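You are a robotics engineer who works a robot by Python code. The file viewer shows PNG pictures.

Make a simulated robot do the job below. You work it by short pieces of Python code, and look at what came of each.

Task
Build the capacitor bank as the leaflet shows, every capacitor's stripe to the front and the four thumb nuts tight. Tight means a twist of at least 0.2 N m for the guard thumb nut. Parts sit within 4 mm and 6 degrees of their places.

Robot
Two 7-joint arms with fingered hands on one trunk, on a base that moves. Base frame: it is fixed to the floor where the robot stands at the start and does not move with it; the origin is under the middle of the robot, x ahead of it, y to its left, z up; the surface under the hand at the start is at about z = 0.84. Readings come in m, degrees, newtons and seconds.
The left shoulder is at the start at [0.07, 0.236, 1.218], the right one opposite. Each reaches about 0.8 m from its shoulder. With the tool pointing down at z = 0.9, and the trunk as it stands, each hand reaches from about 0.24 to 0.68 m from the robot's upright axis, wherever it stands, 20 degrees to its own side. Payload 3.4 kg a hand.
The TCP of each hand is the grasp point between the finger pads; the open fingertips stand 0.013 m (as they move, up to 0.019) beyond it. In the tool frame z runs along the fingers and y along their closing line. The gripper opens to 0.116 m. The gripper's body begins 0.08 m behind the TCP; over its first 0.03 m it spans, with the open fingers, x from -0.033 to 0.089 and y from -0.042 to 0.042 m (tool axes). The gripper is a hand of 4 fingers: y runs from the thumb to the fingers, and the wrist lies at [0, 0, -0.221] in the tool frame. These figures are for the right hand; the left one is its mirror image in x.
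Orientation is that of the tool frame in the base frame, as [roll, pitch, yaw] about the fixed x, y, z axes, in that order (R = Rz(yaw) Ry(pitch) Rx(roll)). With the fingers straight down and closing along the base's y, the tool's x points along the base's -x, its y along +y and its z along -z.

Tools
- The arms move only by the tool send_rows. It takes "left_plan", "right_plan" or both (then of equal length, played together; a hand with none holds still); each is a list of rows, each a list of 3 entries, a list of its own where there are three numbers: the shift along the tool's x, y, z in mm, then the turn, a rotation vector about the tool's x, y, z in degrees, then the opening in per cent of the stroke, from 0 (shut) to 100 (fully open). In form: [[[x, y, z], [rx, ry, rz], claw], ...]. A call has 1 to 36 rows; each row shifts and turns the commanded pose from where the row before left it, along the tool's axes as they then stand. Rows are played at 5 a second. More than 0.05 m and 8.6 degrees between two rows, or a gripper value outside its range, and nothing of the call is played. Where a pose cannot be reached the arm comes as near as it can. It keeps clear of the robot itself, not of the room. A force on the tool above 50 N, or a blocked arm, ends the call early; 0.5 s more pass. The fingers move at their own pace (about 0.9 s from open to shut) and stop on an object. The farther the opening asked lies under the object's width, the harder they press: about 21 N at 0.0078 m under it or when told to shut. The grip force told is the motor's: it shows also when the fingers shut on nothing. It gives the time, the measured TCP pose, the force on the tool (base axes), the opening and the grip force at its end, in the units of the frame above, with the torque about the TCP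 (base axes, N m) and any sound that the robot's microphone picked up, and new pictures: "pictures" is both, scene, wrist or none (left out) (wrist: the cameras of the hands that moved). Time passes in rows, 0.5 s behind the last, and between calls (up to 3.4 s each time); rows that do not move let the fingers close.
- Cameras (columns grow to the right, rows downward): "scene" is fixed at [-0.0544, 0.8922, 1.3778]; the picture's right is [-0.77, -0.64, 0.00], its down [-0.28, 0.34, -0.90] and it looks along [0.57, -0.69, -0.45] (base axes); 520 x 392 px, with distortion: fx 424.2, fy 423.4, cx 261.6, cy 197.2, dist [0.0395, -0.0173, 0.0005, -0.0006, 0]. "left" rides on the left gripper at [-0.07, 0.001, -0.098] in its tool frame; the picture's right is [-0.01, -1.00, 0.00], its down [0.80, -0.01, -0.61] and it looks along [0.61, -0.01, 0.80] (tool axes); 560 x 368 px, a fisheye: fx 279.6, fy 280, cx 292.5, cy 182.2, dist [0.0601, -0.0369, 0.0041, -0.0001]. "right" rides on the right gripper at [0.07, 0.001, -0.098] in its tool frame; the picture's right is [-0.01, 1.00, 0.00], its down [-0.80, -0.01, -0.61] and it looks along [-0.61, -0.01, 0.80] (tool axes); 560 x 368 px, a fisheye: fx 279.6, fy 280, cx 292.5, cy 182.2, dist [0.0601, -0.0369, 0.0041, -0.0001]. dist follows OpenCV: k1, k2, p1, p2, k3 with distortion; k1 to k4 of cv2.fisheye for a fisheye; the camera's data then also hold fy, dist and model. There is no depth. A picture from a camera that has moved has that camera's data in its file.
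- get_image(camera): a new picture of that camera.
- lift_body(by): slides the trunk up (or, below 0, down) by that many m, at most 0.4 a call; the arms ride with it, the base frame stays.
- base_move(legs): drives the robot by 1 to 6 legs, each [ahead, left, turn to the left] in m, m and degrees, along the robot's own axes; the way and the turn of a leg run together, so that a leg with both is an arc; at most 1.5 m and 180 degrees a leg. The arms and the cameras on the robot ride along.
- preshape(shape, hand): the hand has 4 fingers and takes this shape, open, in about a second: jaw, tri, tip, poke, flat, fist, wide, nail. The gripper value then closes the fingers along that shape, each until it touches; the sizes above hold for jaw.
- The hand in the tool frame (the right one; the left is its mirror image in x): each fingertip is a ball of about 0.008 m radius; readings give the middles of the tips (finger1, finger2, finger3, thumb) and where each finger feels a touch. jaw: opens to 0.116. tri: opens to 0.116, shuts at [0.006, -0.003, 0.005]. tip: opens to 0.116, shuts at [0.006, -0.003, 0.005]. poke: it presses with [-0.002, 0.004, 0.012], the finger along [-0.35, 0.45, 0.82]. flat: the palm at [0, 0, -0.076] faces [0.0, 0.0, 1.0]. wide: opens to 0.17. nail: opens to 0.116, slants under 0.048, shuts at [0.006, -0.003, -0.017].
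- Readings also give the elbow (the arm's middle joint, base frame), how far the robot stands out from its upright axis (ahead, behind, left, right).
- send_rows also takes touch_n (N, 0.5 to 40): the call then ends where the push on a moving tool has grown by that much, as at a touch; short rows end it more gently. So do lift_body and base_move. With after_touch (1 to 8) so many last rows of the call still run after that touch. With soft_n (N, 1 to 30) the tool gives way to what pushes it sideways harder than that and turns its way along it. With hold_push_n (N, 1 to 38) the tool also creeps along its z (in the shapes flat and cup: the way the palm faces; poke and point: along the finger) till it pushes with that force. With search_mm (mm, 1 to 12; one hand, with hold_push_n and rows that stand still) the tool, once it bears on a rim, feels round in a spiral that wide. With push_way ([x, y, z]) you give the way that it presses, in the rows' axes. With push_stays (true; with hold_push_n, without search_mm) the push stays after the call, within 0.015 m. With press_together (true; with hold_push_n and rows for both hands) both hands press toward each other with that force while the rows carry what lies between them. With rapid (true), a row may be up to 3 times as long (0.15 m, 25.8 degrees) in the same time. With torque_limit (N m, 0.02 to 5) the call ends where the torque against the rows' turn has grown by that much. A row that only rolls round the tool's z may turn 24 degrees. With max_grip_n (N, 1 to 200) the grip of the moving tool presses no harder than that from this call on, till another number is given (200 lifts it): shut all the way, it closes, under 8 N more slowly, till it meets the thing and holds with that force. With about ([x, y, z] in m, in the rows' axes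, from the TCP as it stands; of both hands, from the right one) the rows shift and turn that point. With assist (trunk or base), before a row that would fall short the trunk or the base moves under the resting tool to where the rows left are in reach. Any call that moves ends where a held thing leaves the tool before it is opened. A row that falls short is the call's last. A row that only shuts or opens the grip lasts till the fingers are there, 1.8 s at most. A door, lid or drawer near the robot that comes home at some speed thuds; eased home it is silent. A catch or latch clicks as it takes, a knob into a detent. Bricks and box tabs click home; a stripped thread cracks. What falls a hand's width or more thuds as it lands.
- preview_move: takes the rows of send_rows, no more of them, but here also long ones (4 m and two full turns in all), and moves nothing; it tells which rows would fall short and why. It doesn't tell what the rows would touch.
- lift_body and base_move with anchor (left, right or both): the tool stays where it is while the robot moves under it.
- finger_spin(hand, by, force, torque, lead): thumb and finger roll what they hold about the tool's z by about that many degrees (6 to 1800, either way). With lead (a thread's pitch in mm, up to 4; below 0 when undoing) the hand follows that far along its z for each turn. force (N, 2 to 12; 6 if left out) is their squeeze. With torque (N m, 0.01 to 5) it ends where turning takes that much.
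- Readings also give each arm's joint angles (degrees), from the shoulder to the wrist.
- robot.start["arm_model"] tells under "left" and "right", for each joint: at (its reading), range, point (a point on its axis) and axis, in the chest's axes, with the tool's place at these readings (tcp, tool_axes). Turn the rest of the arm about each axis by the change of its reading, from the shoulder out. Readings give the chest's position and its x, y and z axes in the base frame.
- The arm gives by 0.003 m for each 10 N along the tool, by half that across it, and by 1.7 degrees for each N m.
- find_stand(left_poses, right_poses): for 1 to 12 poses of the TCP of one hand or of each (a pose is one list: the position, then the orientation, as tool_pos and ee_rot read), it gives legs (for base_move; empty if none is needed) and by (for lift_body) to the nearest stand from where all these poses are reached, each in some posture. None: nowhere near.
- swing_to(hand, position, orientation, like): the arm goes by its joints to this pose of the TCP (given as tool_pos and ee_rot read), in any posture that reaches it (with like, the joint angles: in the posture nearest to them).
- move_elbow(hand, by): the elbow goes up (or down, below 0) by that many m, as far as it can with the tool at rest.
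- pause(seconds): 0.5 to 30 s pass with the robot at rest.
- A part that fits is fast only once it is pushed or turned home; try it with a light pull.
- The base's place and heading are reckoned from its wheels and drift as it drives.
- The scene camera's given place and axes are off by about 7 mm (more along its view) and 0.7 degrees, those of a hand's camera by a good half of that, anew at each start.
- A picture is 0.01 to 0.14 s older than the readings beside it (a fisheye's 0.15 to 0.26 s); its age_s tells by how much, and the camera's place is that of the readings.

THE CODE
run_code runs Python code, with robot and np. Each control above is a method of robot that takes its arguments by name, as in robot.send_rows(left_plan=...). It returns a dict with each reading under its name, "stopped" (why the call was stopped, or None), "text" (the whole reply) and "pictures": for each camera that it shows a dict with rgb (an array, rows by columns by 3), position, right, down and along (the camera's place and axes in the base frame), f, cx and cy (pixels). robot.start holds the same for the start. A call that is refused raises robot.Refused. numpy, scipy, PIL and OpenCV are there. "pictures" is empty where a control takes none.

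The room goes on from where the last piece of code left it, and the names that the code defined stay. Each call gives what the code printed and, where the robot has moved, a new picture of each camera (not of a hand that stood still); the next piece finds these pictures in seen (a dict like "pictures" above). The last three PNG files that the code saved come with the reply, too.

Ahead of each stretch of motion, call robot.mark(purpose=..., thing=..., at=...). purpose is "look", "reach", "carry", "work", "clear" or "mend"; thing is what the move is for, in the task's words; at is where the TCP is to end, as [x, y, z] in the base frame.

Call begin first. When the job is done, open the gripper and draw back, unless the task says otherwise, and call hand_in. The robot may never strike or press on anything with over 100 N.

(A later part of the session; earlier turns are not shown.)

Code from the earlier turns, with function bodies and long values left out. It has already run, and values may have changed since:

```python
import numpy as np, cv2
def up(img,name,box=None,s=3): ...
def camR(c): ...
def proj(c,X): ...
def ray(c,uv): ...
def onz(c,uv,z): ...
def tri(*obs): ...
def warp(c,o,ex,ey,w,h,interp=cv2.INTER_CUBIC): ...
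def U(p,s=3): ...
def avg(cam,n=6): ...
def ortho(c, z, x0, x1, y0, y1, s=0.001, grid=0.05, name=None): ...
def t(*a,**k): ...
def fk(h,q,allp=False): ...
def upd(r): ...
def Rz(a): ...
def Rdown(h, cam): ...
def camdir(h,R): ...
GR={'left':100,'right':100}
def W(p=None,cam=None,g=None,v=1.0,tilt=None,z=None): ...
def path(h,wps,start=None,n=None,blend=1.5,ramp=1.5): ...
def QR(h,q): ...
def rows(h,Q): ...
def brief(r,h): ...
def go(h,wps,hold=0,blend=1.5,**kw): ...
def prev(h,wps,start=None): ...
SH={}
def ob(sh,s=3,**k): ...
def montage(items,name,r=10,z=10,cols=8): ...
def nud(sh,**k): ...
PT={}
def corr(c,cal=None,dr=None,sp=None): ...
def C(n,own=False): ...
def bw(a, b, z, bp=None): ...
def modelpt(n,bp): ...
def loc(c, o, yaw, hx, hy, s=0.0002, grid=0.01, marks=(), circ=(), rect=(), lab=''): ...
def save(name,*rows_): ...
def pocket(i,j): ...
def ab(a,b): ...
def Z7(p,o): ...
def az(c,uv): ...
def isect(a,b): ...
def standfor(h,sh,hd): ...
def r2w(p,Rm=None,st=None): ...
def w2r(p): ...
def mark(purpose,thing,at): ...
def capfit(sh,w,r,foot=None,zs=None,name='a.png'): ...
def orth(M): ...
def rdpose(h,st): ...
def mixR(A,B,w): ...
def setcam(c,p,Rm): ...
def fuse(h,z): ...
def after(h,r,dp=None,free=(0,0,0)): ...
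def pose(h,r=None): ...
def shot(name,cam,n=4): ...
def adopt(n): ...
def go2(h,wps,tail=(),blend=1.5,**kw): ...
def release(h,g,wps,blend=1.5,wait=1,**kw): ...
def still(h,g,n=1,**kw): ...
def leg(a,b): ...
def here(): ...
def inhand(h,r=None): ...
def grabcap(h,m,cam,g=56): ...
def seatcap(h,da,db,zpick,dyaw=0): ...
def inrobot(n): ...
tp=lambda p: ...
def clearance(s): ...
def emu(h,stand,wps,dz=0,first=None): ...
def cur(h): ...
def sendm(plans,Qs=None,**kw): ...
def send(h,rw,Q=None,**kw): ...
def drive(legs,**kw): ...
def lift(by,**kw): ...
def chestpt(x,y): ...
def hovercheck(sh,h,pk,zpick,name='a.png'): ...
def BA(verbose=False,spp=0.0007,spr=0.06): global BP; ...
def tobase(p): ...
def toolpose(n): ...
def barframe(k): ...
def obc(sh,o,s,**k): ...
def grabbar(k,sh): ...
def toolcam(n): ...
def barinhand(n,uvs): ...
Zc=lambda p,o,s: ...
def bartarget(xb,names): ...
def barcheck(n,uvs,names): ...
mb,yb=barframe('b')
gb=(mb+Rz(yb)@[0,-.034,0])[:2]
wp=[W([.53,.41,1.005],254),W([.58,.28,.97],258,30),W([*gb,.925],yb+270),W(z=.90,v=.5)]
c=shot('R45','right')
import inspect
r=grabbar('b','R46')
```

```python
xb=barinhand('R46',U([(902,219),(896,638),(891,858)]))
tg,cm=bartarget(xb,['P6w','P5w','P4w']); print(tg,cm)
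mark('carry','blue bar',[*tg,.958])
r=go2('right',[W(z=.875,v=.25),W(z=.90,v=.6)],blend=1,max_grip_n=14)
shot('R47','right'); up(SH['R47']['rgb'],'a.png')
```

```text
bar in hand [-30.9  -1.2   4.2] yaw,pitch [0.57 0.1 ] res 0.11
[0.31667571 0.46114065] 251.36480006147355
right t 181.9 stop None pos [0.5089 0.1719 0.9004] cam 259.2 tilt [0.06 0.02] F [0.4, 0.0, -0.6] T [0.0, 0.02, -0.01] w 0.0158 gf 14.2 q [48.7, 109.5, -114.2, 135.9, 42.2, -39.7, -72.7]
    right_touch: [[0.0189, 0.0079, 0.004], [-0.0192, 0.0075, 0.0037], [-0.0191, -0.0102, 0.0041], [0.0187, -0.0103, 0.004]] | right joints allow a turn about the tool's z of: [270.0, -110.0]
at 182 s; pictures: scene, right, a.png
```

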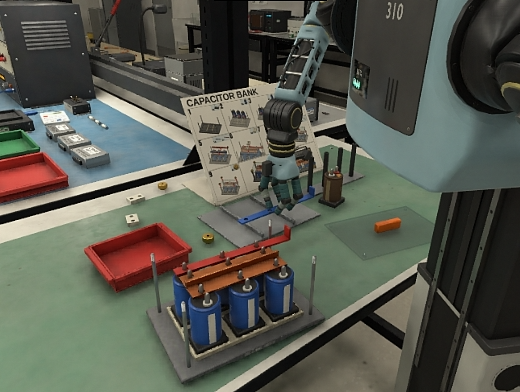

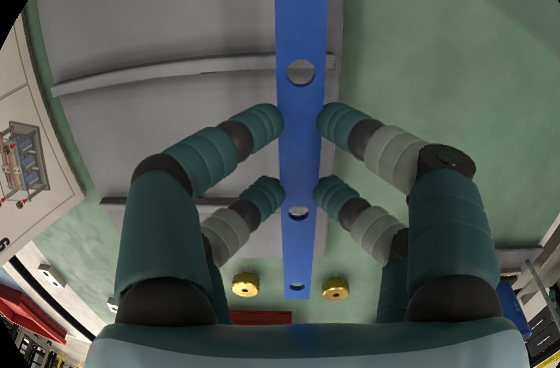

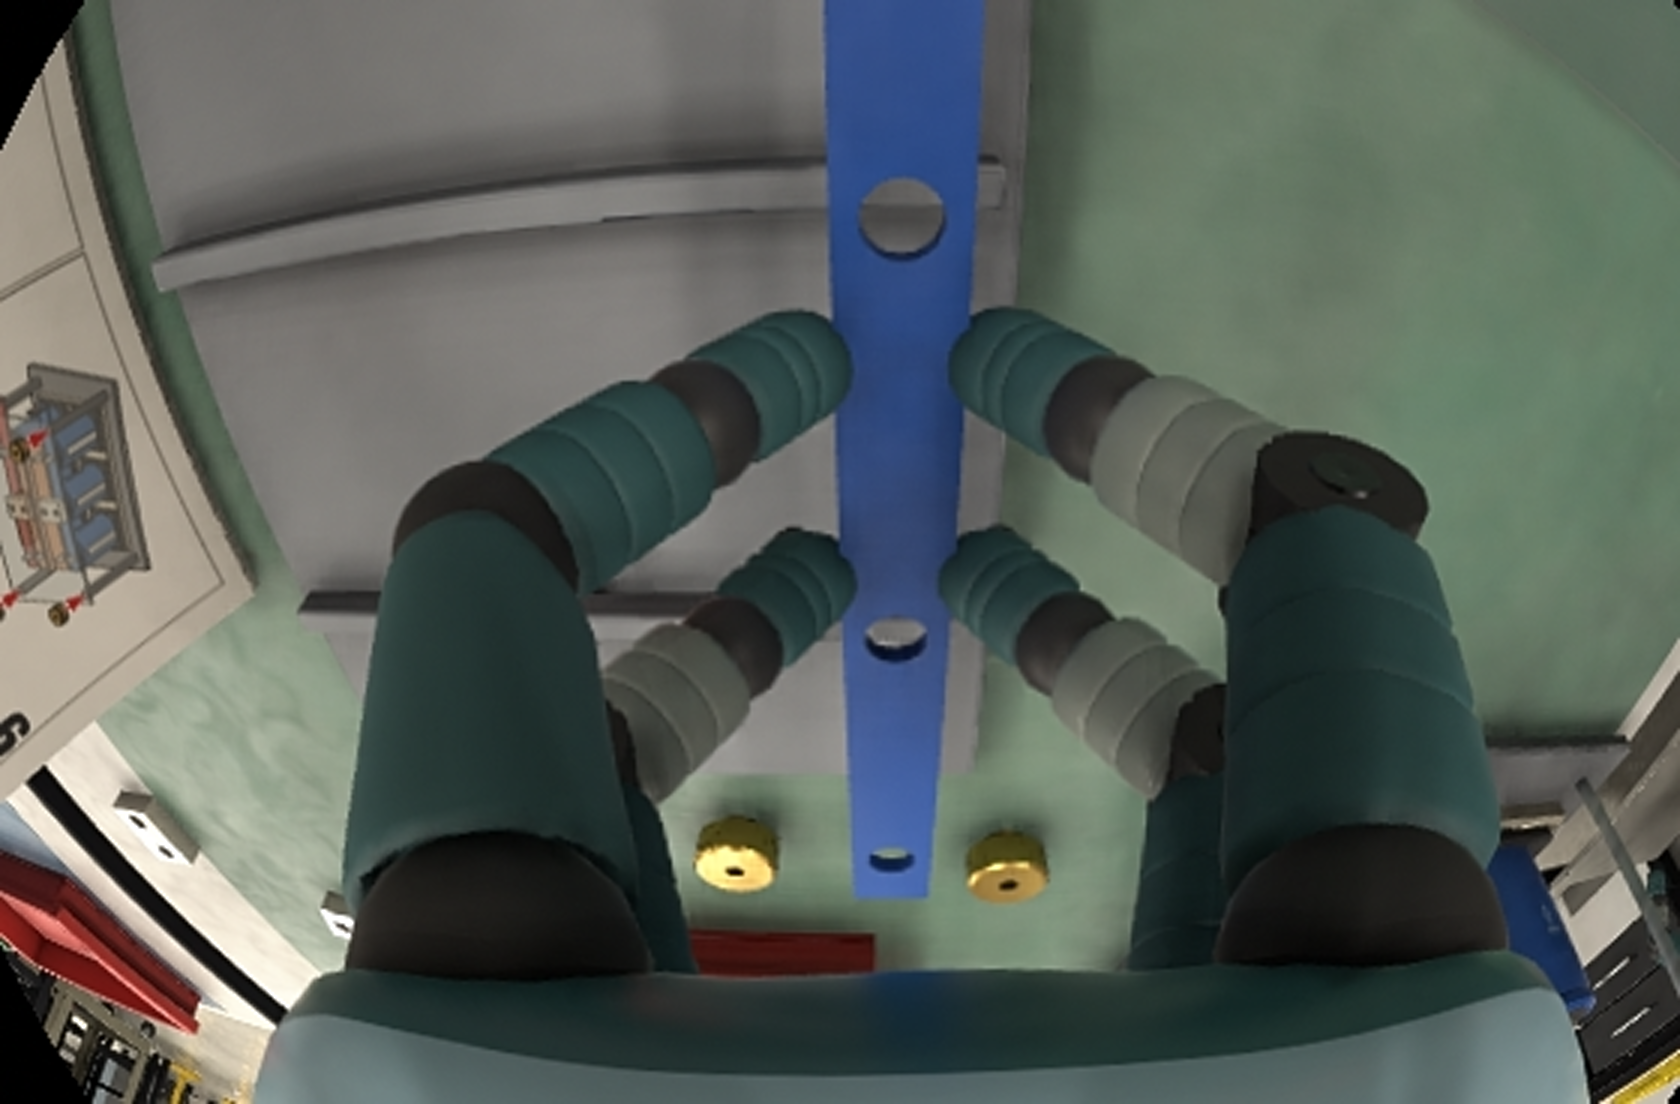

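```python
xb=barinhand('R47',U([(901.5,217),(895.5,638),(891,858)]))
tg,cm=bartarget(xb,['P6w','P5w','P4w']); print(tg,cm)
wps=[W([.58,.28,.99]),W([.52,.42,1.01],cm),W([*tg,1.008],cm,v=.9),W(z=.970,v=.35)]
prev('right',wps)
r=go2('right',wps,max_grip_n=14)
shot('R48','right'); shot('S48','scene'); up(SH['R48']['rgb'],'a.png')
```

```text
bar in hand [-30.4  -1.2   3.8] yaw,pitch [0.55 0.26] res 0.05
[0.31674658 0.46157139] 251.34326738105915
16 rows: every row is in reach
right fingertips at the last pose, as now bent (base frame): [[0.298, 0.447, 0.966], [0.31, 0.483, 0.966], [0.336, 0.474, 0.966], [0.324, 0.438, 0.966]]
right t 186.4 stop None pos [0.3162 0.462  0.9699] cam 251.3 tilt [ 0. -0.] F [0.4, -0.3, -1.5] T [0.03, -0.02, 0.04] w 0.0158 gf 14.5 q [58.1, 31.6, -96.4, 130.9, 54.4, -90.9, -10.7]
    right_touch: [[0.0192, 0.0081, 0.0036], [-0.0194, 0.0076, 0.0039], [-0.0193, -0.0098, 0.004], [0.019, -0.0098, 0.004]] | right joints allow a turn about the tool's z of: [210.0, -180.0]
at 186 s; pictures: scene, right, a.png
```

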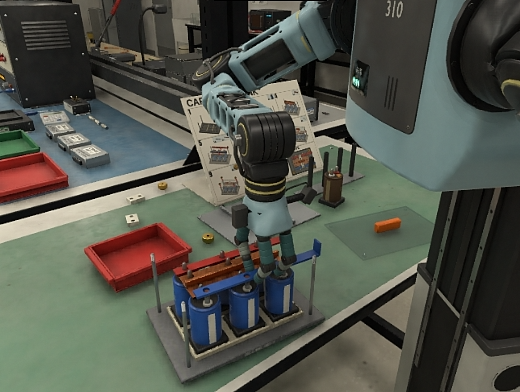

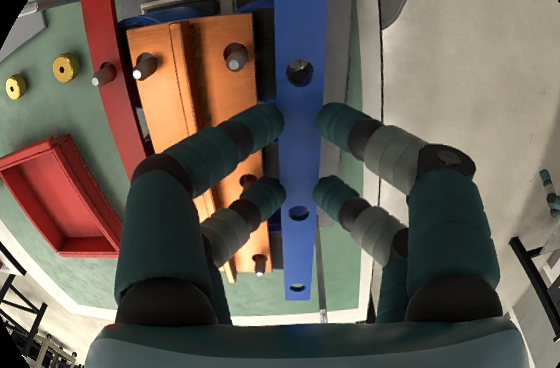

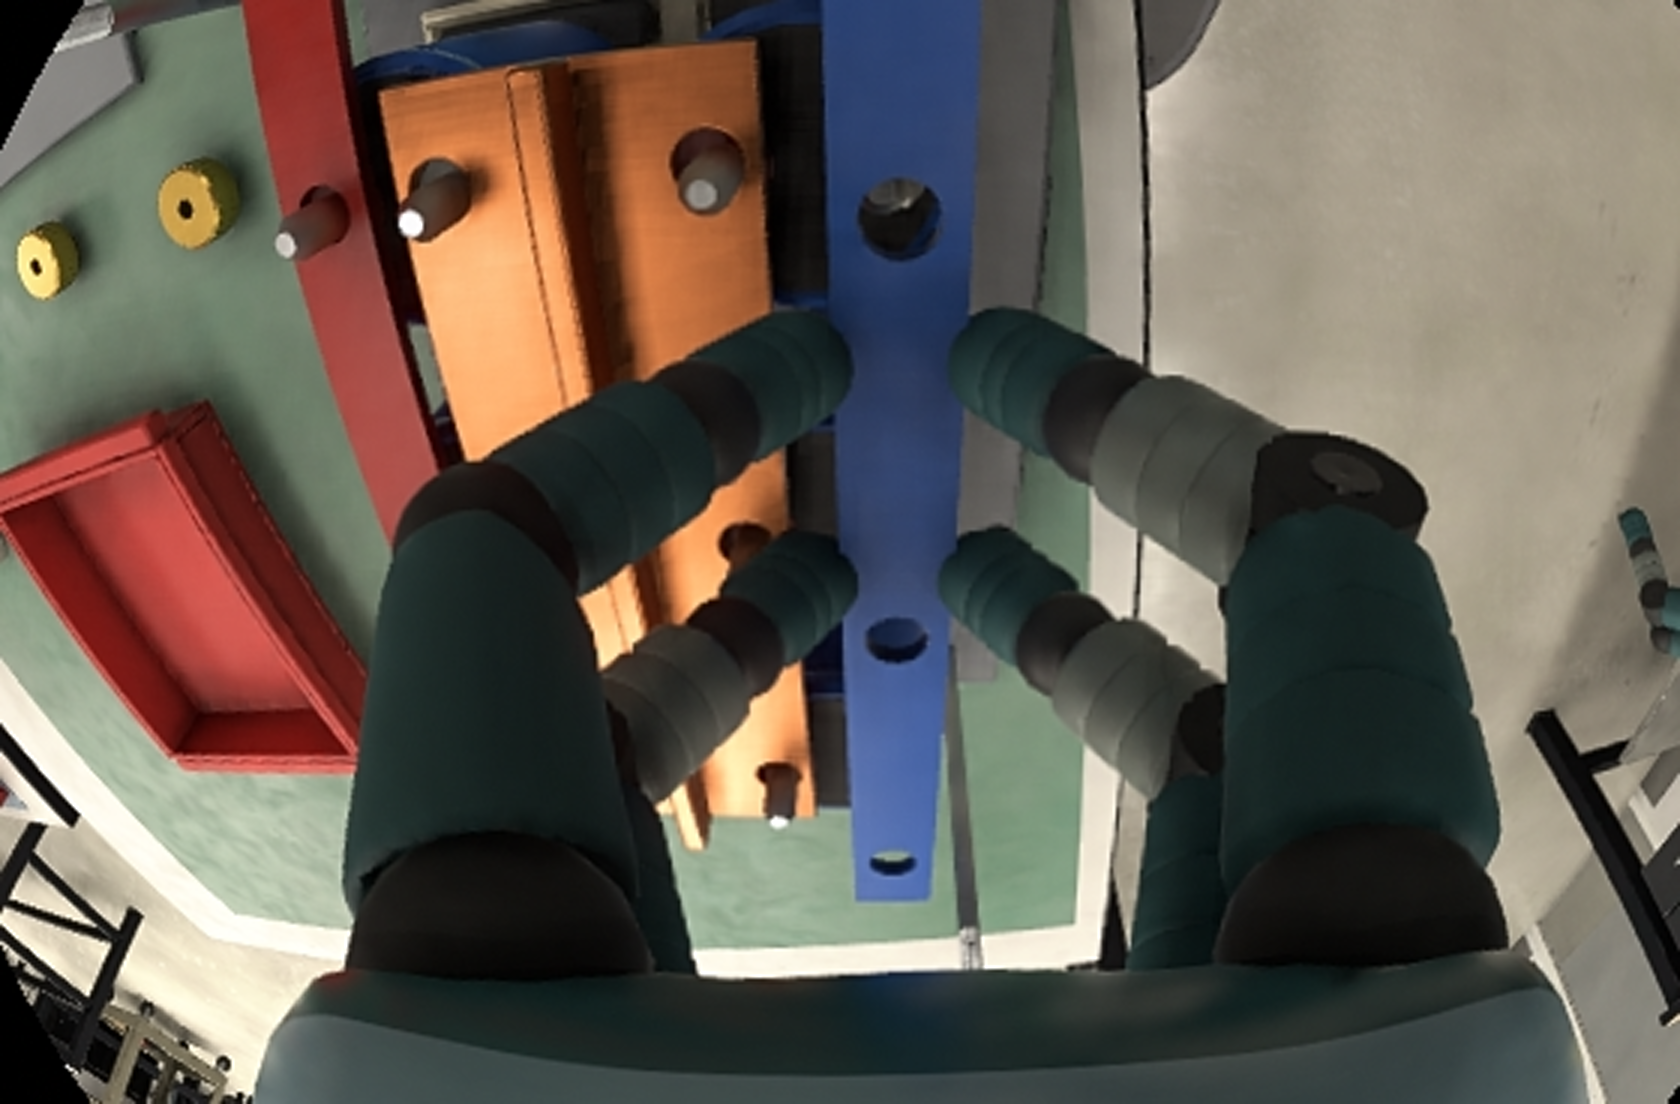

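```python
ob('R48',s=3,P4r=(702,193),P3w=(412,222),P3r=(287,243),P6r=(779,822),n1=(185,208),n2=(36,267))
BA(); adopt('R48')
E_,xb=barcheck('R48',[(900,217),(897,639),(892,862)],['P6w','P5w','P4w'])
print(proj(C('R48',1),np.array([PT['P4w']]))*3+1)
up(SH['R48']['rgb'],'a.png',(270,45,330,100),12)
```

```text
rms px 0.33 big []
right [-3.5  2.6  1.7] [-0.19 -0.08 -0.01] BP [0.3718 0.4756] -18.97 [0.1151 0.0699 0.8513 0.9757 0.1031 0.0668 0.8581] stand [-0.7   2.45 -0.16]
{'R45': [0.08, -0.67, -0.44, -0.03, 0.0, -0.03], 'R48': [-0.57, 1.62, -0.57, -0.01, 0.02, 0.01]}
bar in hand [-30.7  -1.1   3.9] yaw,pitch [ 0.35 -0.52] res 0.33
hole minus stud (a,b,z mm), left to right
 [[-2.3  2.  10. ]
 [-2.3  2.3  9.4]
 [-1.8  1.3  8.8]]
[[885.20397051 189.72098567]]
at 186 s; pictures: a.png
```

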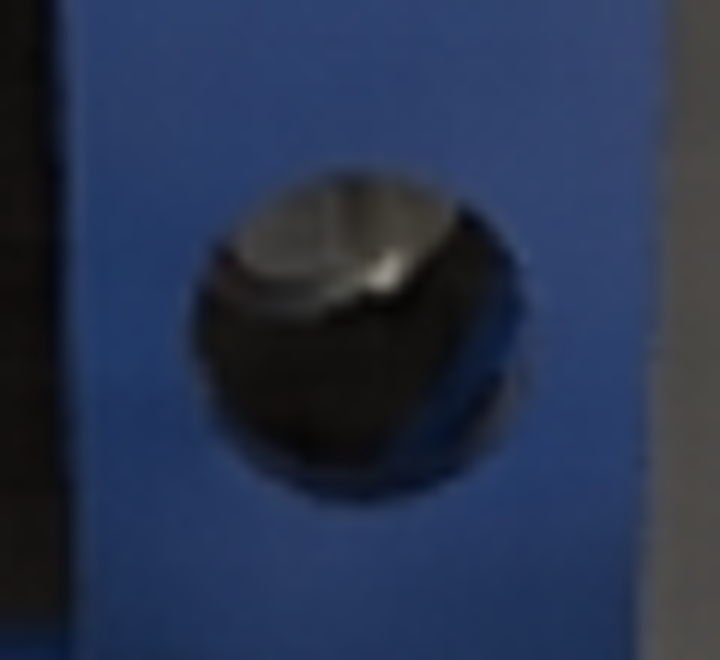

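```python
c=cur('right'); d=ab(.0021,-.0019); print(d)
p=c[:3]+np.r_[d[:2],0]
r=go2('right',[W([p[0],p[1],.9665],c[3]+.15,v=.06),W(z=.953,v=.06)],blend=.5,touch_n=3,max_grip_n=14)
shot('R49','right'); shot('S49','scene'); up(SH['R49']['rgb'],'a.png'); up(SH['S49']['rgb'],'b.png',(150,220,340,340),7)
```

```text
[ 0.00136822 -0.00247951]
right t 188.5 stop stopped in row 7 (right hand): the force on the tool changed by as much as was asked; the commanded pose now lies on the row's line, as far along as the tool got pos [0.3167 0.4609 0.9566] cam 251.4 tilt [ 0. -0.] F [0.0, -0.1, -2.2] T [0.0, 0.0, 0.01] w 0.0159 gf 13.7 q [57.0, 32.5, -97.8, 130.1, 52.4, -89.3, -11.4]
    right_touch: [[0.0187, 0.0084, 0.004], [-0.0183, 0.0084, 0.0037], [-0.0186, -0.0107, 0.0044], [0.019, -0.0099, 0.0043]] | right joints allow a turn about the tool's z of: [220.0, -180.0] | stopped in row 7 (right hand): the force on the tool changed by as much as was asked; the commanded pose now lies on the row's line, as far along as the tool got
at 188 s; pictures: scene, right, a.png, b.png
```

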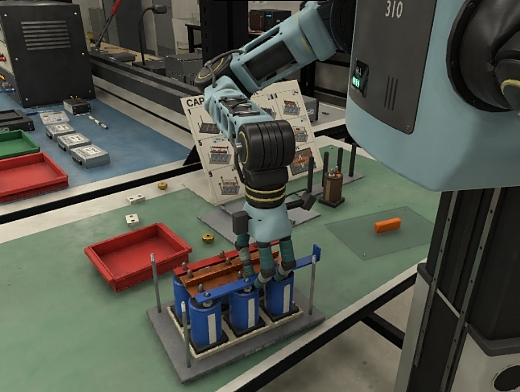

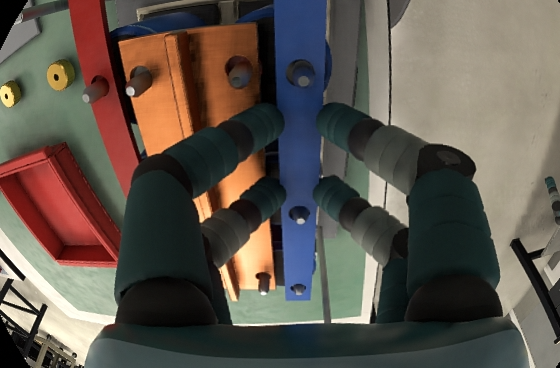

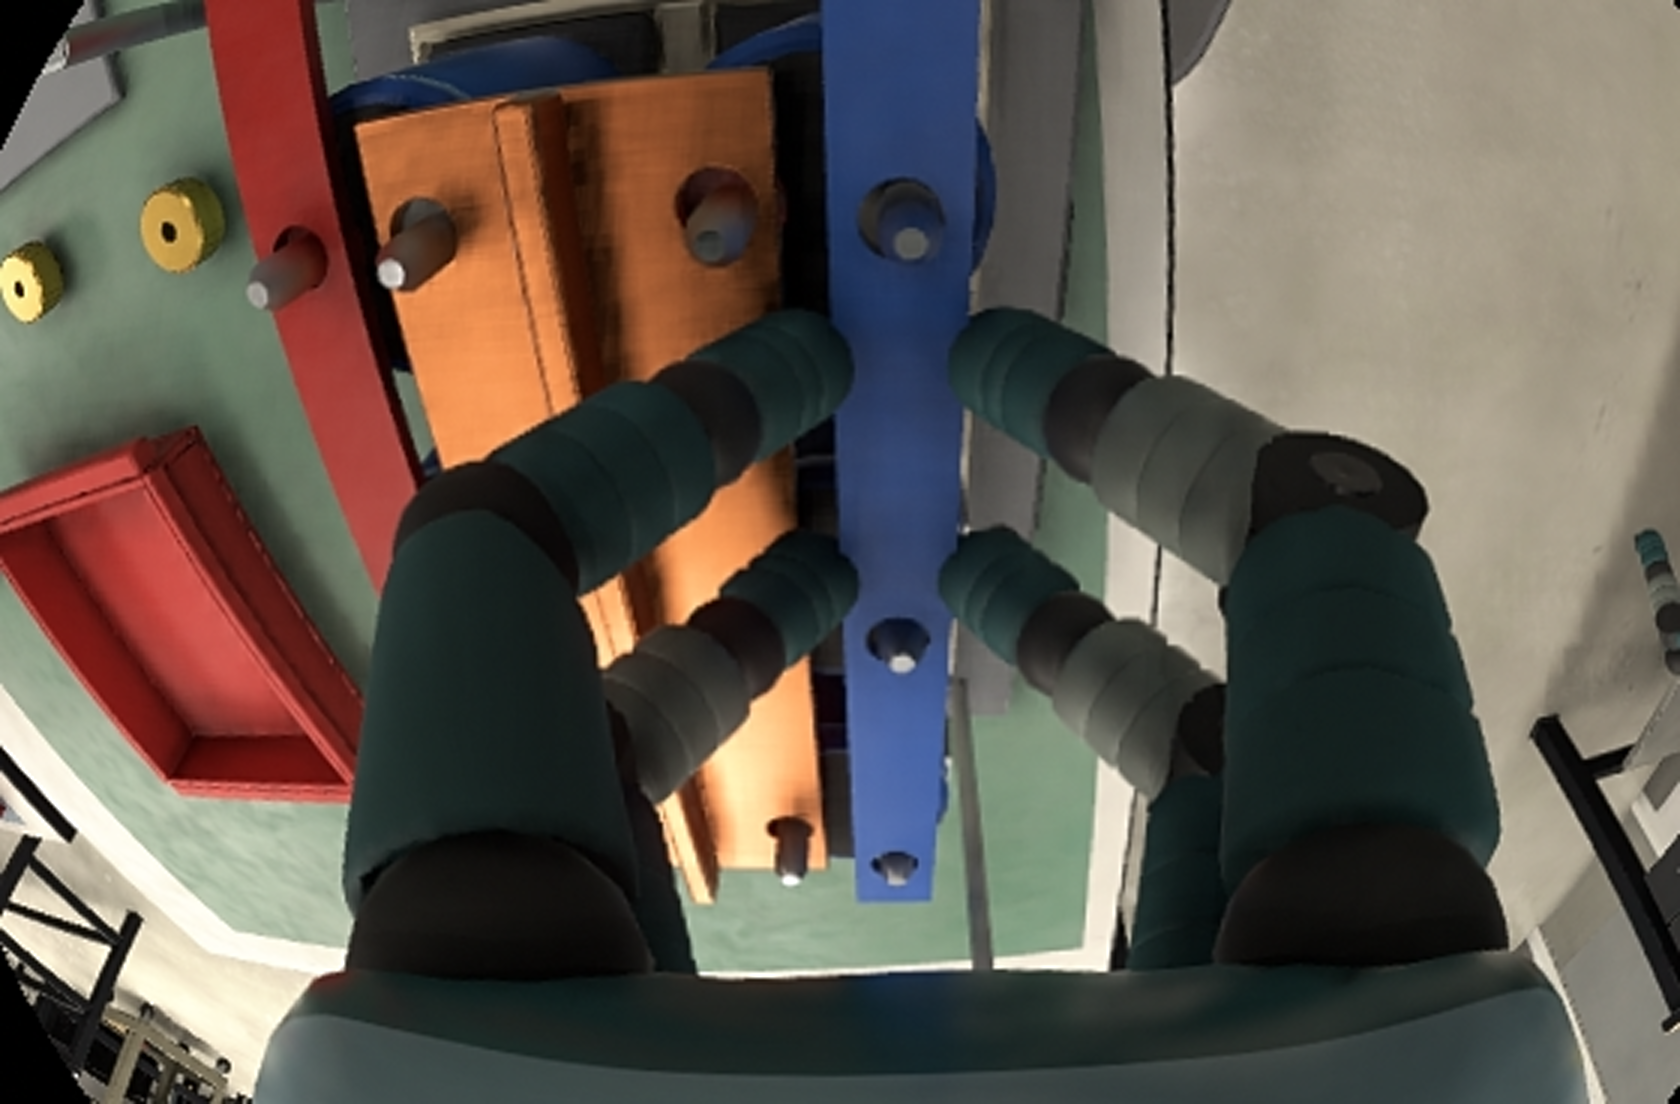

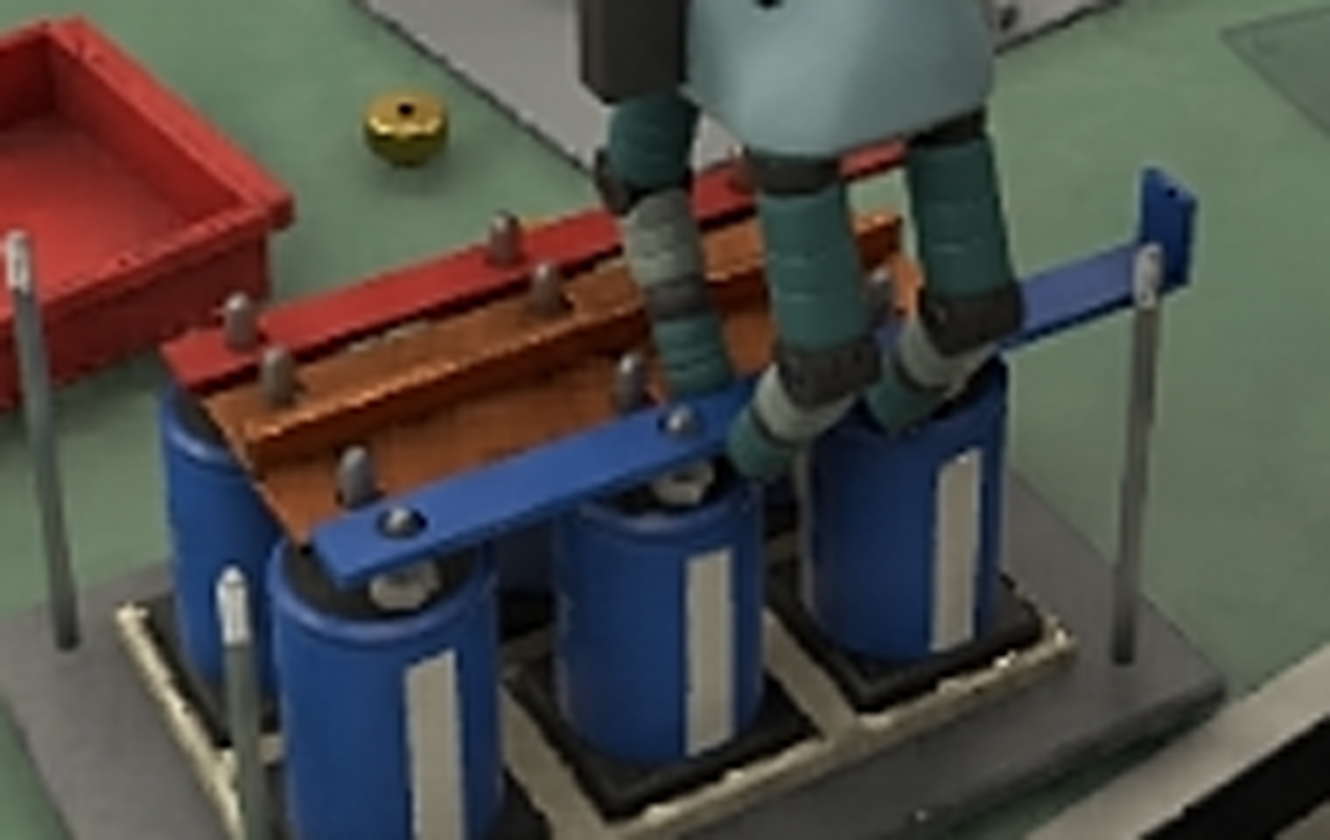

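```python
c=cur('right')
mark('clear','blue bar',[c[0],c[1],1.01])
r=release('right',19,[W(z=.975,v=.3),W(z=1.01,g=25)],wait=2)
print(r.get('sound'),[l for l in r['text'].split('\n') if 'sound' in l or 'heard' in l])
shot('R50','right'); shot('S50','scene'); up(SH['R50']['rgb'],'a.png'); up(SH['S50']['rgb'],'b.png',(150,220,340,340),7)
```

```text
right t 190.7 stop None pos [0.3167 0.4603 1.0103] cam 251.4 tilt [ 0. -0.] F [-0.1, 0.2, 0.4] T [0.03, 0.02, -0.01] w 0.0288 gf 0.1 q [60.9, 32.1, -91.5, 135.8, 60.7, -95.7, -8.8]
    right joints allow a turn about the tool's z of: [190.0, -170.0]
None []
at 191 s; pictures: scene, right, a.png, b.png
```

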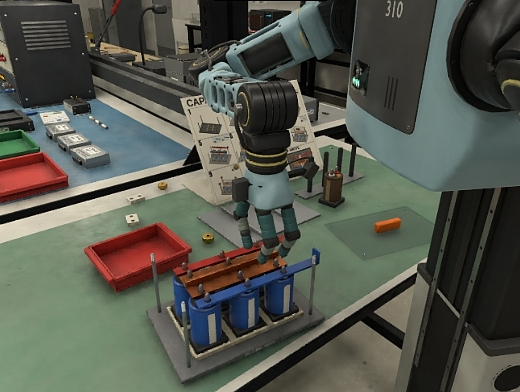

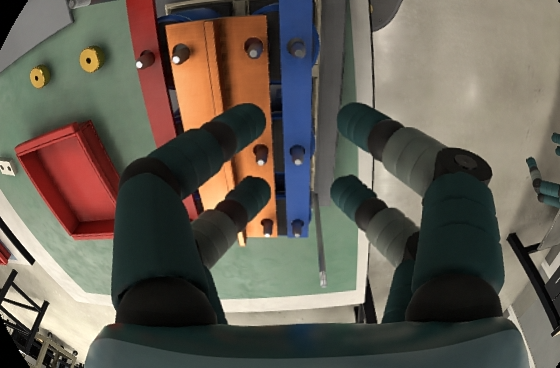

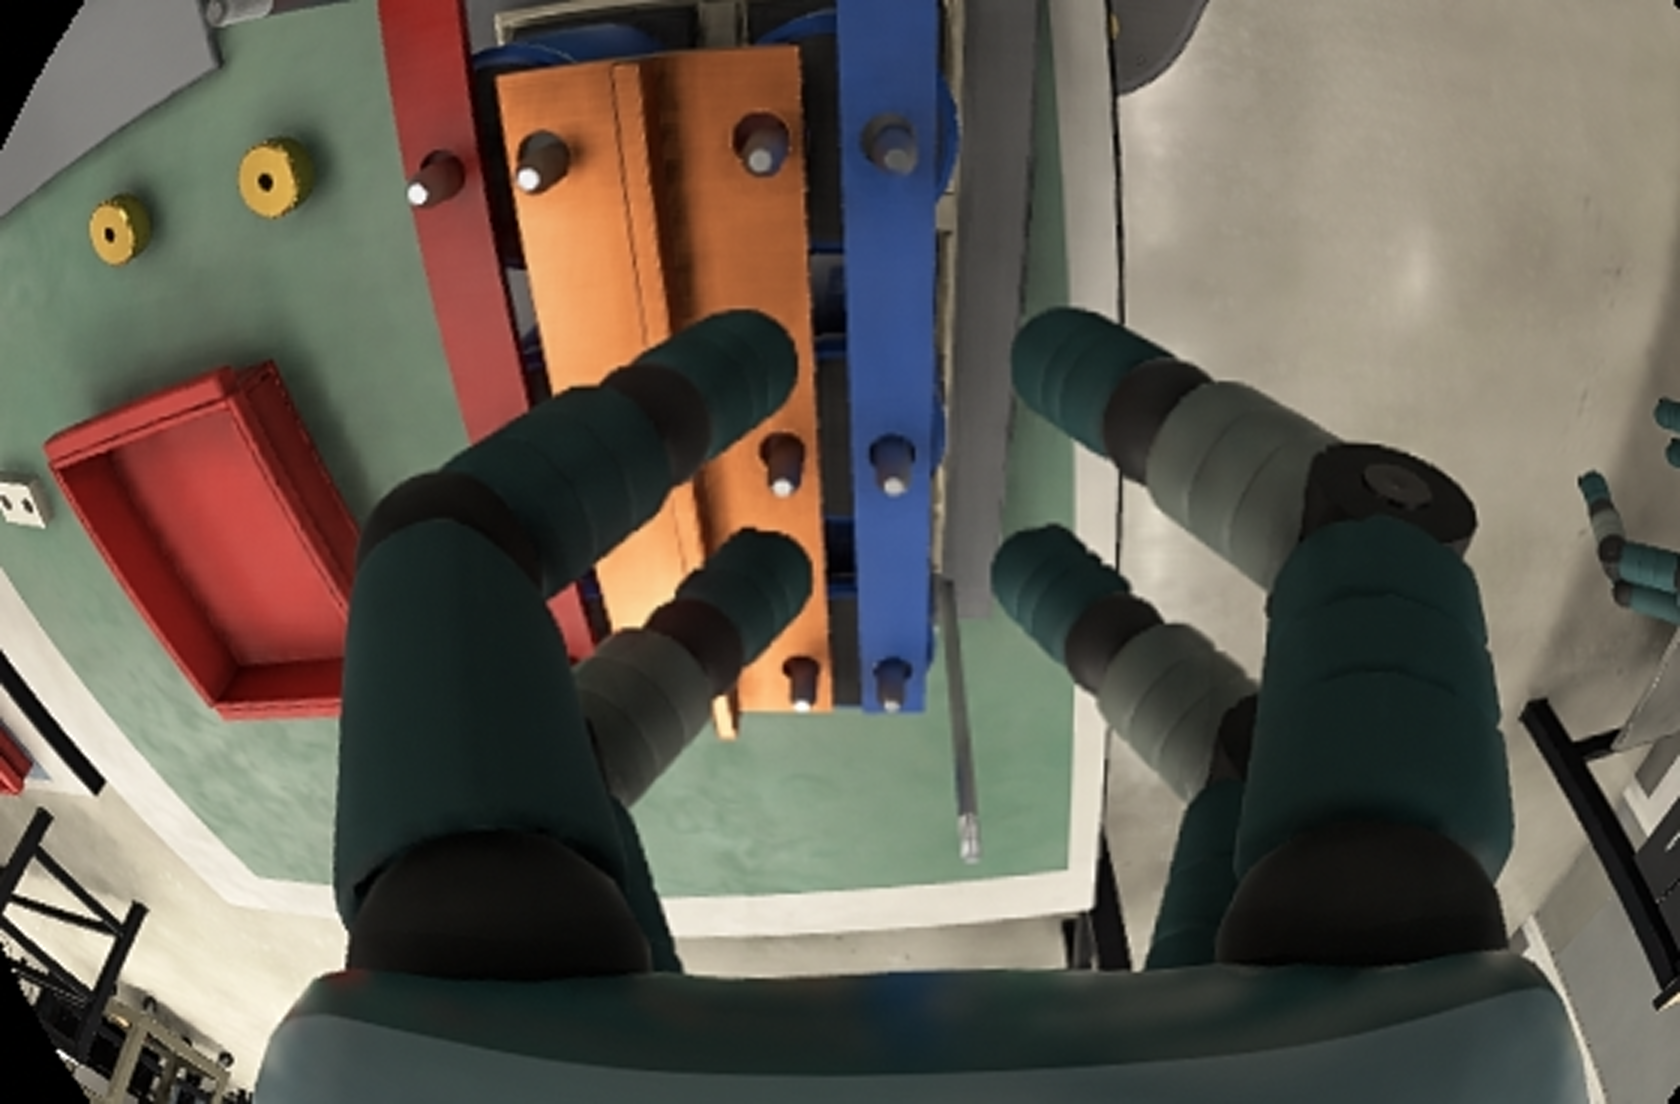

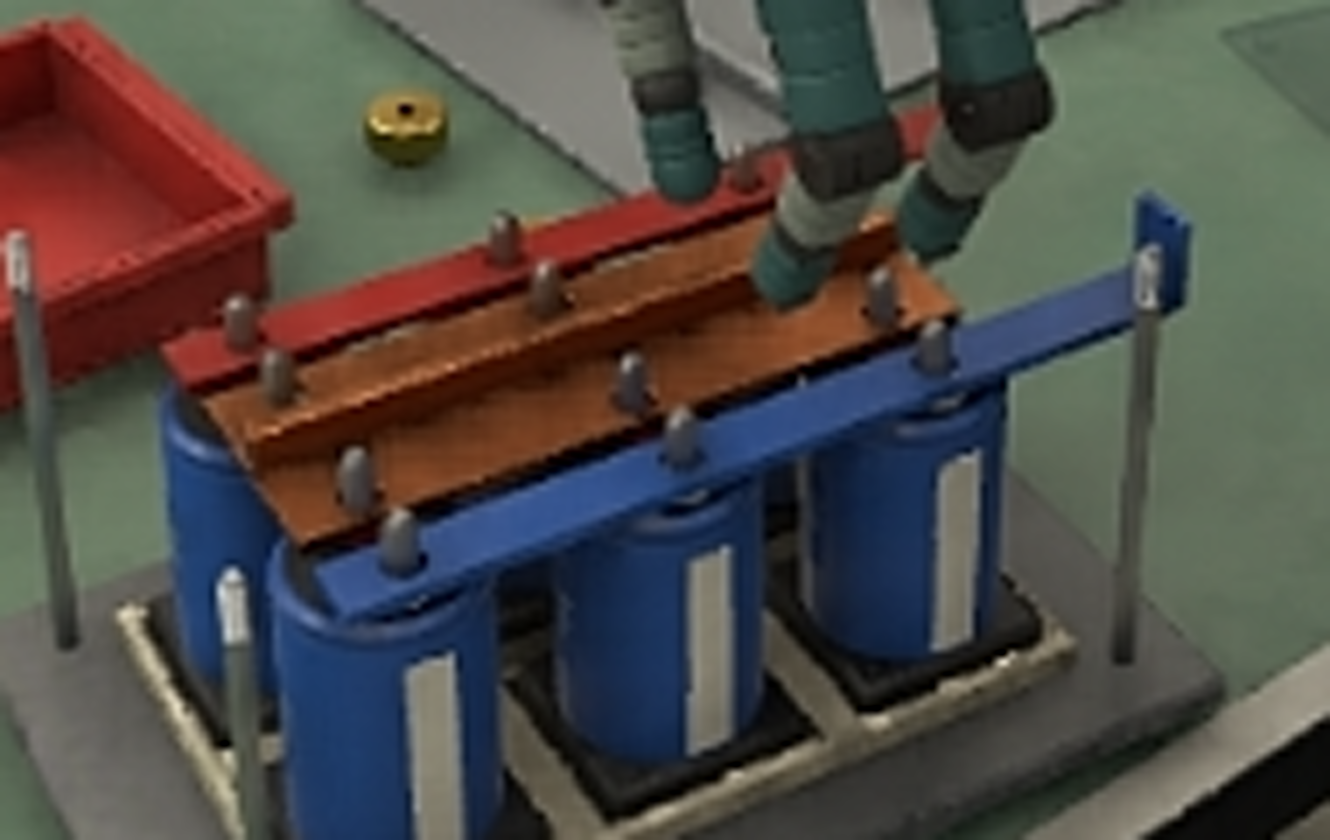

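```python
ob('R50',s=3,P4r=(760,159),P3w=(527,178),P3r=(418,194),P6r=(803,704),P5r=(784,485),P5w=(894,486),P4w=(897,161),P6w=(891,704),n1=(265,181),n2=(109,235))
BA(); adopt('R50')
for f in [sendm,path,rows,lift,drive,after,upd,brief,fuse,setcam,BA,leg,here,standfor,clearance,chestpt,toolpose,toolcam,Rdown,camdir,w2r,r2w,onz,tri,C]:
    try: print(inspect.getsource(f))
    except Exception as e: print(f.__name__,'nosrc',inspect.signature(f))
print(list(SH.keys())); print({k:np.round(v,4).tolist() for k,v in PT.items() if k[0] in 'Rnsg'})
```

```text
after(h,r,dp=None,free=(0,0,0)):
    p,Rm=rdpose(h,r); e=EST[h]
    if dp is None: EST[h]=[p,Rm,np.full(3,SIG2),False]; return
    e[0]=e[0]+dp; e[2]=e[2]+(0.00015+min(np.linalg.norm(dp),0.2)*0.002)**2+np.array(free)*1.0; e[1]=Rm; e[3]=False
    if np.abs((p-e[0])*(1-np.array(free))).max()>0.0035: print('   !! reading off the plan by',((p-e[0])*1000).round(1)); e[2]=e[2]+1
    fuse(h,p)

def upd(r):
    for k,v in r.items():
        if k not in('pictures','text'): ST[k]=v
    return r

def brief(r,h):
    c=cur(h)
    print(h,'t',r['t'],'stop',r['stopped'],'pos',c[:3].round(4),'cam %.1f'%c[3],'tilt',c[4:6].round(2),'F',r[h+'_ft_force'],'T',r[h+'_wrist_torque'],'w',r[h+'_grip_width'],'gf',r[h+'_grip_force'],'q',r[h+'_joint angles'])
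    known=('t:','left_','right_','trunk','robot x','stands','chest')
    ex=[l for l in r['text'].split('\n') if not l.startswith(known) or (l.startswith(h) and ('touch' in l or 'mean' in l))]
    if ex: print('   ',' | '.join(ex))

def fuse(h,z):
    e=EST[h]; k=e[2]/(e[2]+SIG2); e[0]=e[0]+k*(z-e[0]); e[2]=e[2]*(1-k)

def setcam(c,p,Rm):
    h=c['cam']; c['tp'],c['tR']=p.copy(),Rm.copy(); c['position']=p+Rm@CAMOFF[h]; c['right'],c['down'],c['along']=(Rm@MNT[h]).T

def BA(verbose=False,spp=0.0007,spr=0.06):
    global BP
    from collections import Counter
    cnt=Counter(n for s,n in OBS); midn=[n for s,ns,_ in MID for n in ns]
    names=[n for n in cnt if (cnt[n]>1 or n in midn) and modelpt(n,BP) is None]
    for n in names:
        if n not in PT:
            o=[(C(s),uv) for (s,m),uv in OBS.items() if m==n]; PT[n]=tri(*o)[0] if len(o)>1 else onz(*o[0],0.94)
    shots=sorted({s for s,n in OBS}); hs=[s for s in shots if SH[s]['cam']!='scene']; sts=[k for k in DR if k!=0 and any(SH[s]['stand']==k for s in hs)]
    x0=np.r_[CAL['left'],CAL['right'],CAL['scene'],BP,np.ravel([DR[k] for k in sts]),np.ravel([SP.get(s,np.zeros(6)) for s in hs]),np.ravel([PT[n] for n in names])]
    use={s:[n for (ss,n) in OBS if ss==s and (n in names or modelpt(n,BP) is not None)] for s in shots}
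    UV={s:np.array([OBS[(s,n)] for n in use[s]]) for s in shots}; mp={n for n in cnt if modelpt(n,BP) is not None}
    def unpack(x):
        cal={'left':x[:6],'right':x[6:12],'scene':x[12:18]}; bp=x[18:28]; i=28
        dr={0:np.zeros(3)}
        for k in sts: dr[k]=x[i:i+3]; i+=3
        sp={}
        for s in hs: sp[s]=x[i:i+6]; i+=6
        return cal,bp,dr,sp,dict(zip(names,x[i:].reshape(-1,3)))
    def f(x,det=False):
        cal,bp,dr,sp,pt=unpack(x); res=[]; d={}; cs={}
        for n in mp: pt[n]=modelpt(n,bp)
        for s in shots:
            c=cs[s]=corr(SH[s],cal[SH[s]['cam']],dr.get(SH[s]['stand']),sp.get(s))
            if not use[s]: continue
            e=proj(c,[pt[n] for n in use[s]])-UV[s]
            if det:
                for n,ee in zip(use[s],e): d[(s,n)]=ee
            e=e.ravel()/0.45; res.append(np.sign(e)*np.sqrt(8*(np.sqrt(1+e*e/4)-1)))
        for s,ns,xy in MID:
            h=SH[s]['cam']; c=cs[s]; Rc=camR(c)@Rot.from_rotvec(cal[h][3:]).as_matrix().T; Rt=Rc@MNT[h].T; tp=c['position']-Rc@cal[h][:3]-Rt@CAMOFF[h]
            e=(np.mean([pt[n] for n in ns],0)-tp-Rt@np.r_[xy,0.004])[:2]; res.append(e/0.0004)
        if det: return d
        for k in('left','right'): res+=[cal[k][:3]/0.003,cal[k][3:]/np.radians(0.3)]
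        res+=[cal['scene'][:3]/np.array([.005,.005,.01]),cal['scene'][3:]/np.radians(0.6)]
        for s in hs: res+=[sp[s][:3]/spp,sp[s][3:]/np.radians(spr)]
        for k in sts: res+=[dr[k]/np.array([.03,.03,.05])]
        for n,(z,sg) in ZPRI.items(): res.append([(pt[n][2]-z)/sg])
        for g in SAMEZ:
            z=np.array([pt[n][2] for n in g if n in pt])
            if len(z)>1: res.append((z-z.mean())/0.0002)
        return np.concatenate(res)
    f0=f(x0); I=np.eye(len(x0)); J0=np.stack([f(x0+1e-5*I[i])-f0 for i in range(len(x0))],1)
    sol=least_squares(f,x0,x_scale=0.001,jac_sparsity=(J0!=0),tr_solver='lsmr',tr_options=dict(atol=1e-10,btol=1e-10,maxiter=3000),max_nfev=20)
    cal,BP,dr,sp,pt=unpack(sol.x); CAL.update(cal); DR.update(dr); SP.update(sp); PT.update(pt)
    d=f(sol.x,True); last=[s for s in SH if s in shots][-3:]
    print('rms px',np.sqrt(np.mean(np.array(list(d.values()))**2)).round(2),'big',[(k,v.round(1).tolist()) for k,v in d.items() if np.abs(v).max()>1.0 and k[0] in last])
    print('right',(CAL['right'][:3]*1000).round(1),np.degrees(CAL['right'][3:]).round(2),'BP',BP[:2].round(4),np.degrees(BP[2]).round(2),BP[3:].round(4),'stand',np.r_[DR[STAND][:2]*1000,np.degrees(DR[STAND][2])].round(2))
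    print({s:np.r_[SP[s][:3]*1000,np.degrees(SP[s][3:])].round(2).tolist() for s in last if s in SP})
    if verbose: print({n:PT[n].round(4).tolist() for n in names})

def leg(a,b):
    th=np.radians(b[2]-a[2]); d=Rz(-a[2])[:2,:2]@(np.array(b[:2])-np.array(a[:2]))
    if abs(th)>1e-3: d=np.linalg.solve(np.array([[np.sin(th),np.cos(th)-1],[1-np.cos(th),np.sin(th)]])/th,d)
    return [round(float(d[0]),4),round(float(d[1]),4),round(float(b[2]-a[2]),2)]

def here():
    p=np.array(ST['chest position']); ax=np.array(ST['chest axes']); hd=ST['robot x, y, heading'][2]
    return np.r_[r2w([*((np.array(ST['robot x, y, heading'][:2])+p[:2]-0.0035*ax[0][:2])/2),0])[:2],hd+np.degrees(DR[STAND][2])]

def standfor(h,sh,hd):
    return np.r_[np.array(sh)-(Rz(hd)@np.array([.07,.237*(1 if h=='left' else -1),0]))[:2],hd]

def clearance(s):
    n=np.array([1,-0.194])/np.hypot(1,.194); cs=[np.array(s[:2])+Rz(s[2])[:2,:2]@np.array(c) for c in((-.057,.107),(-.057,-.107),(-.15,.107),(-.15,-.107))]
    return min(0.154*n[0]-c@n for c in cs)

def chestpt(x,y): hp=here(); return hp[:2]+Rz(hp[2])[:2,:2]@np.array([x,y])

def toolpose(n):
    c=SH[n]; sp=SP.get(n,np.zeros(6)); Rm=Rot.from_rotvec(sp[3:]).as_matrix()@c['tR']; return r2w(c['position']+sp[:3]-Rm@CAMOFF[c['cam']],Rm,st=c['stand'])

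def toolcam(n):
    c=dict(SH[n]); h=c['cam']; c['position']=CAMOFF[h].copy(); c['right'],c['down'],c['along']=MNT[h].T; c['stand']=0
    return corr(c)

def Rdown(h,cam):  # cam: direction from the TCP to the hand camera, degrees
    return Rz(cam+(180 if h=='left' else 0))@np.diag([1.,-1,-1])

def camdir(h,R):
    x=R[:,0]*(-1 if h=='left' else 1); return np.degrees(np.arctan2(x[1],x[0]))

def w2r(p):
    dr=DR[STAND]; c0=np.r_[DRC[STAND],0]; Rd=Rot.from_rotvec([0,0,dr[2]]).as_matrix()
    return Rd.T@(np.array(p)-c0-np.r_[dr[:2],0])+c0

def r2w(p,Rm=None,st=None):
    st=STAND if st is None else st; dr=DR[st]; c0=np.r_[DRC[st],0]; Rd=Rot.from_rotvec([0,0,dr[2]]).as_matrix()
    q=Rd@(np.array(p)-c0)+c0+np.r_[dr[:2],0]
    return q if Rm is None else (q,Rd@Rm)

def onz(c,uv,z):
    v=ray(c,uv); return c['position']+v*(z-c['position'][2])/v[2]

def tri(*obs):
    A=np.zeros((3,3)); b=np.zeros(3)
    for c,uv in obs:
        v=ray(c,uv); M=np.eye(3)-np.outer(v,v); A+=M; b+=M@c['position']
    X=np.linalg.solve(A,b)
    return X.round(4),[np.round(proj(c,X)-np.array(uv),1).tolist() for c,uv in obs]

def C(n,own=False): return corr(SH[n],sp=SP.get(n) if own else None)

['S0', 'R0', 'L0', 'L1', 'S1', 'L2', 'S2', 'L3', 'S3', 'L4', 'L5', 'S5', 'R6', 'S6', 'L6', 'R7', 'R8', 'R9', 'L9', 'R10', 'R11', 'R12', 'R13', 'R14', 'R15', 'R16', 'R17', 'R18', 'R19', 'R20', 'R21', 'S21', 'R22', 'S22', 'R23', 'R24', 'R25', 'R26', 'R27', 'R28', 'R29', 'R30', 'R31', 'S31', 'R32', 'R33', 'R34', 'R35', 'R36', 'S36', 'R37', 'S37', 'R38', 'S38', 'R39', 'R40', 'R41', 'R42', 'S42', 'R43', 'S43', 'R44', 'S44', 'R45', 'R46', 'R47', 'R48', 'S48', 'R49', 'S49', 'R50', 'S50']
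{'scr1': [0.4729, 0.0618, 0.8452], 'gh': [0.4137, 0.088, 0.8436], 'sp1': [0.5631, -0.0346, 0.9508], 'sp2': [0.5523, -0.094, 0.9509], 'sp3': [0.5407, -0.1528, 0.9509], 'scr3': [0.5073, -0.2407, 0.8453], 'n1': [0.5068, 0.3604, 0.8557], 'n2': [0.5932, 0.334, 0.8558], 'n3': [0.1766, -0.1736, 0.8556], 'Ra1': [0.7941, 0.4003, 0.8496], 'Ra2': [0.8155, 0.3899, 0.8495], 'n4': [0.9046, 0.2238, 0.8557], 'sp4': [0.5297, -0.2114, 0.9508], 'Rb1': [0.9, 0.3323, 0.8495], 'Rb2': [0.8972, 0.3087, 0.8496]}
at 191 s; pictures: none, as the robot has not moved
```

```python
def res(k):
    a,b=PT[k+'1'],PT[k+'2']; d=b-a; return (a+b)/2,np.degrees(np.arctan2(d[1],d[0]))
print(res('Ra'),res('Rb'))
def shape(h,s):
    r=upd(robot.preshape(shape=s,hand=h)); after(h,r,np.zeros(3)); GR[h]=100.; print(r['text'].split('\n')[0],r[h+'_fingertips'],r[h+'_grip_width']); return r
m,y=res('Ra')
mark('reach','resistor',[m[0],m[1],.862])
r=shape('right','nail'); print(r['text'])
wps=[W([.50,.44,1.05],220,45),W([m[0],m[1],1.07],y+180,33)]
prev('right',wps)
```

```text
(array([0.80477238, 0.39509822, 0.84955026]), np.float64(-26.071904089984738)) (array([0.89861554, 0.32048989, 0.84951021]), np.float64(-96.79923900395204))
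t: 191.6 [[0.0195, 0.0634, 0.0053], [-0.0195, 0.0639, 0.0049], [-0.0185, -0.0641, 0.0047], [0.0195, -0.0647, 0.0049]] 0.1146
t: 191.6
left_tool_pos: [-0.0493, 0.7041, 0.8047]
left_ee_rot: [-179.8, -0.1, -58.6]
left_ft_force: [0.4, 0.4, 0.7]
left_wrist_torque: [0.0, 0.0, 0.01]
left_grip_width: 0.0474
left_grip_force: 0.0
left_shape: jaw
left_fingertips: [[-0.0187, 0.0305, 0.0041], [0.0194, 0.0315, 0.0033], [0.0195, -0.031, 0.0037], [-0.0195, -0.0314, 0.0039]]
left_joint angles: [-48.3, 39.9, 7.5, 113.4, -144.9, 64.6, -8.4]
left_elbow: [-0.2416, 0.5171, 1.1784]
right_tool_pos: [0.3162, 0.4578, 1.0109]
right_ee_rot: [180.0, 0.0, -108.5]
right_ft_force: [-0.7, 0.3, -0.2]
right_wrist_torque: [0.01, -0.01, 0.0]
right_grip_width: 0.1146
right_grip_force: 0.0
right_shape: nail
right_fingertips: [[0.0195, 0.0634, 0.0053], [-0.0195, 0.0639, 0.0049], [-0.0185, -0.0641, 0.0047], [0.0195, -0.0647, 0.0049]]
right_joint angles: [60.9, 32.1, -91.4, 135.8, 60.7, -95.7, -8.8]
right_elbow: [0.5747, 0.2934, 1.2141]
trunk travel left (down, up): [-0.843, 0.097]
robot x, y, heading: [0.1147, 0.3055, 50.0]
stands out: [0.357, 0.263, 0.484, 0.414]
chest position: [0.1173, 0.3072, 1.3355]
chest axes: [[0.6405, 0.768, -0.0011], [-0.768, 0.6405, -0.0009], [0.0, 0.0014, 1.0]]
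14 rows: every row is in reach
right fingertips at the last pose, as now bent (base frame): [[0.817, 0.462, 1.066], [0.851, 0.446, 1.066], [0.795, 0.33, 1.066], [0.76, 0.346, 1.066]]
at 192 s; pictures: scene, right
```

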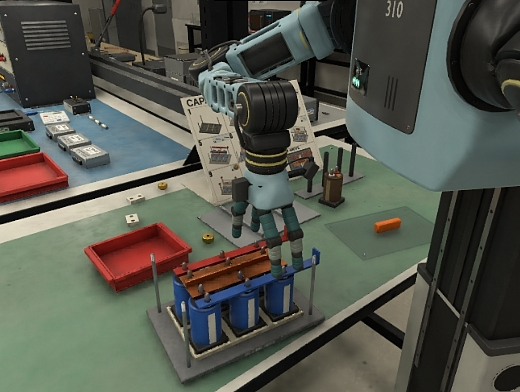

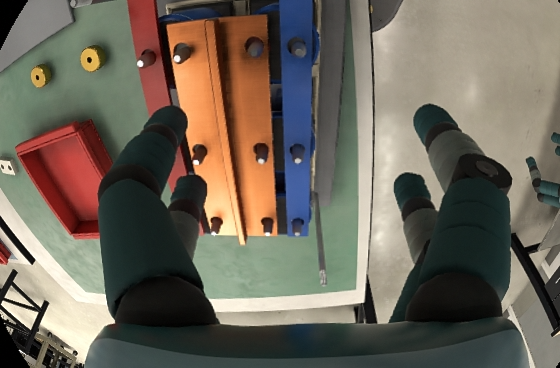

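```python
m,y=res('Ra')
g=m[:2]-(Rdown('right',y+180)@[.012,0,0])[:2]
wps=[W([.50,.44,1.04],220,45),W([g[0],g[1],1.05],y+180,33)]
r=go2('right',wps,max_grip_n=5); print(r['right_fingertips'],r['right_elbow'])
r=lift(-.16); print(cur('right'),r['right_fingertips'],r['right_elbow'])
shot('R51','right'); shot('S51','scene'); up(SH['R51']['rgb'],'a.png')
```

```text
right t 195.8 stop None pos [0.816  0.3901 1.0505] cam 154.0 tilt [-0.05  0.03] F [-0.5, -0.6, -0.1] T [0.0, -0.03, -0.01] w 0.0373 gf 0.1 q [67.7, 63.6, -68.9, 68.0, 80.6, -87.3, -11.2]
    right joints allow a turn about the tool's z of: [180.0, -160.0]
[[0.0184, 0.026, -0.0158], [-0.0188, 0.0265, -0.0164], [-0.0189, -0.0263, -0.0162], [0.0198, -0.0259, -0.017]] [0.6125, 0.1635, 1.2932]
trunk [0.1194, 0.3054, 1.1788] [-0.683, 0.257] None
[ 8.17415945e-01  3.89962229e-01  8.93800000e-01  1.53962600e+02
 -5.37455509e-02  2.59902813e-02  3.30000000e+01] [[0.0184, 0.026, -0.0158], [-0.0188, 0.0265, -0.0164], [-0.0189, -0.0263, -0.0162], [0.0198, -0.0259, -0.017]] [0.6104, 0.1637, 1.1398]
at 198 s; pictures: scene, right, left, a.png
```

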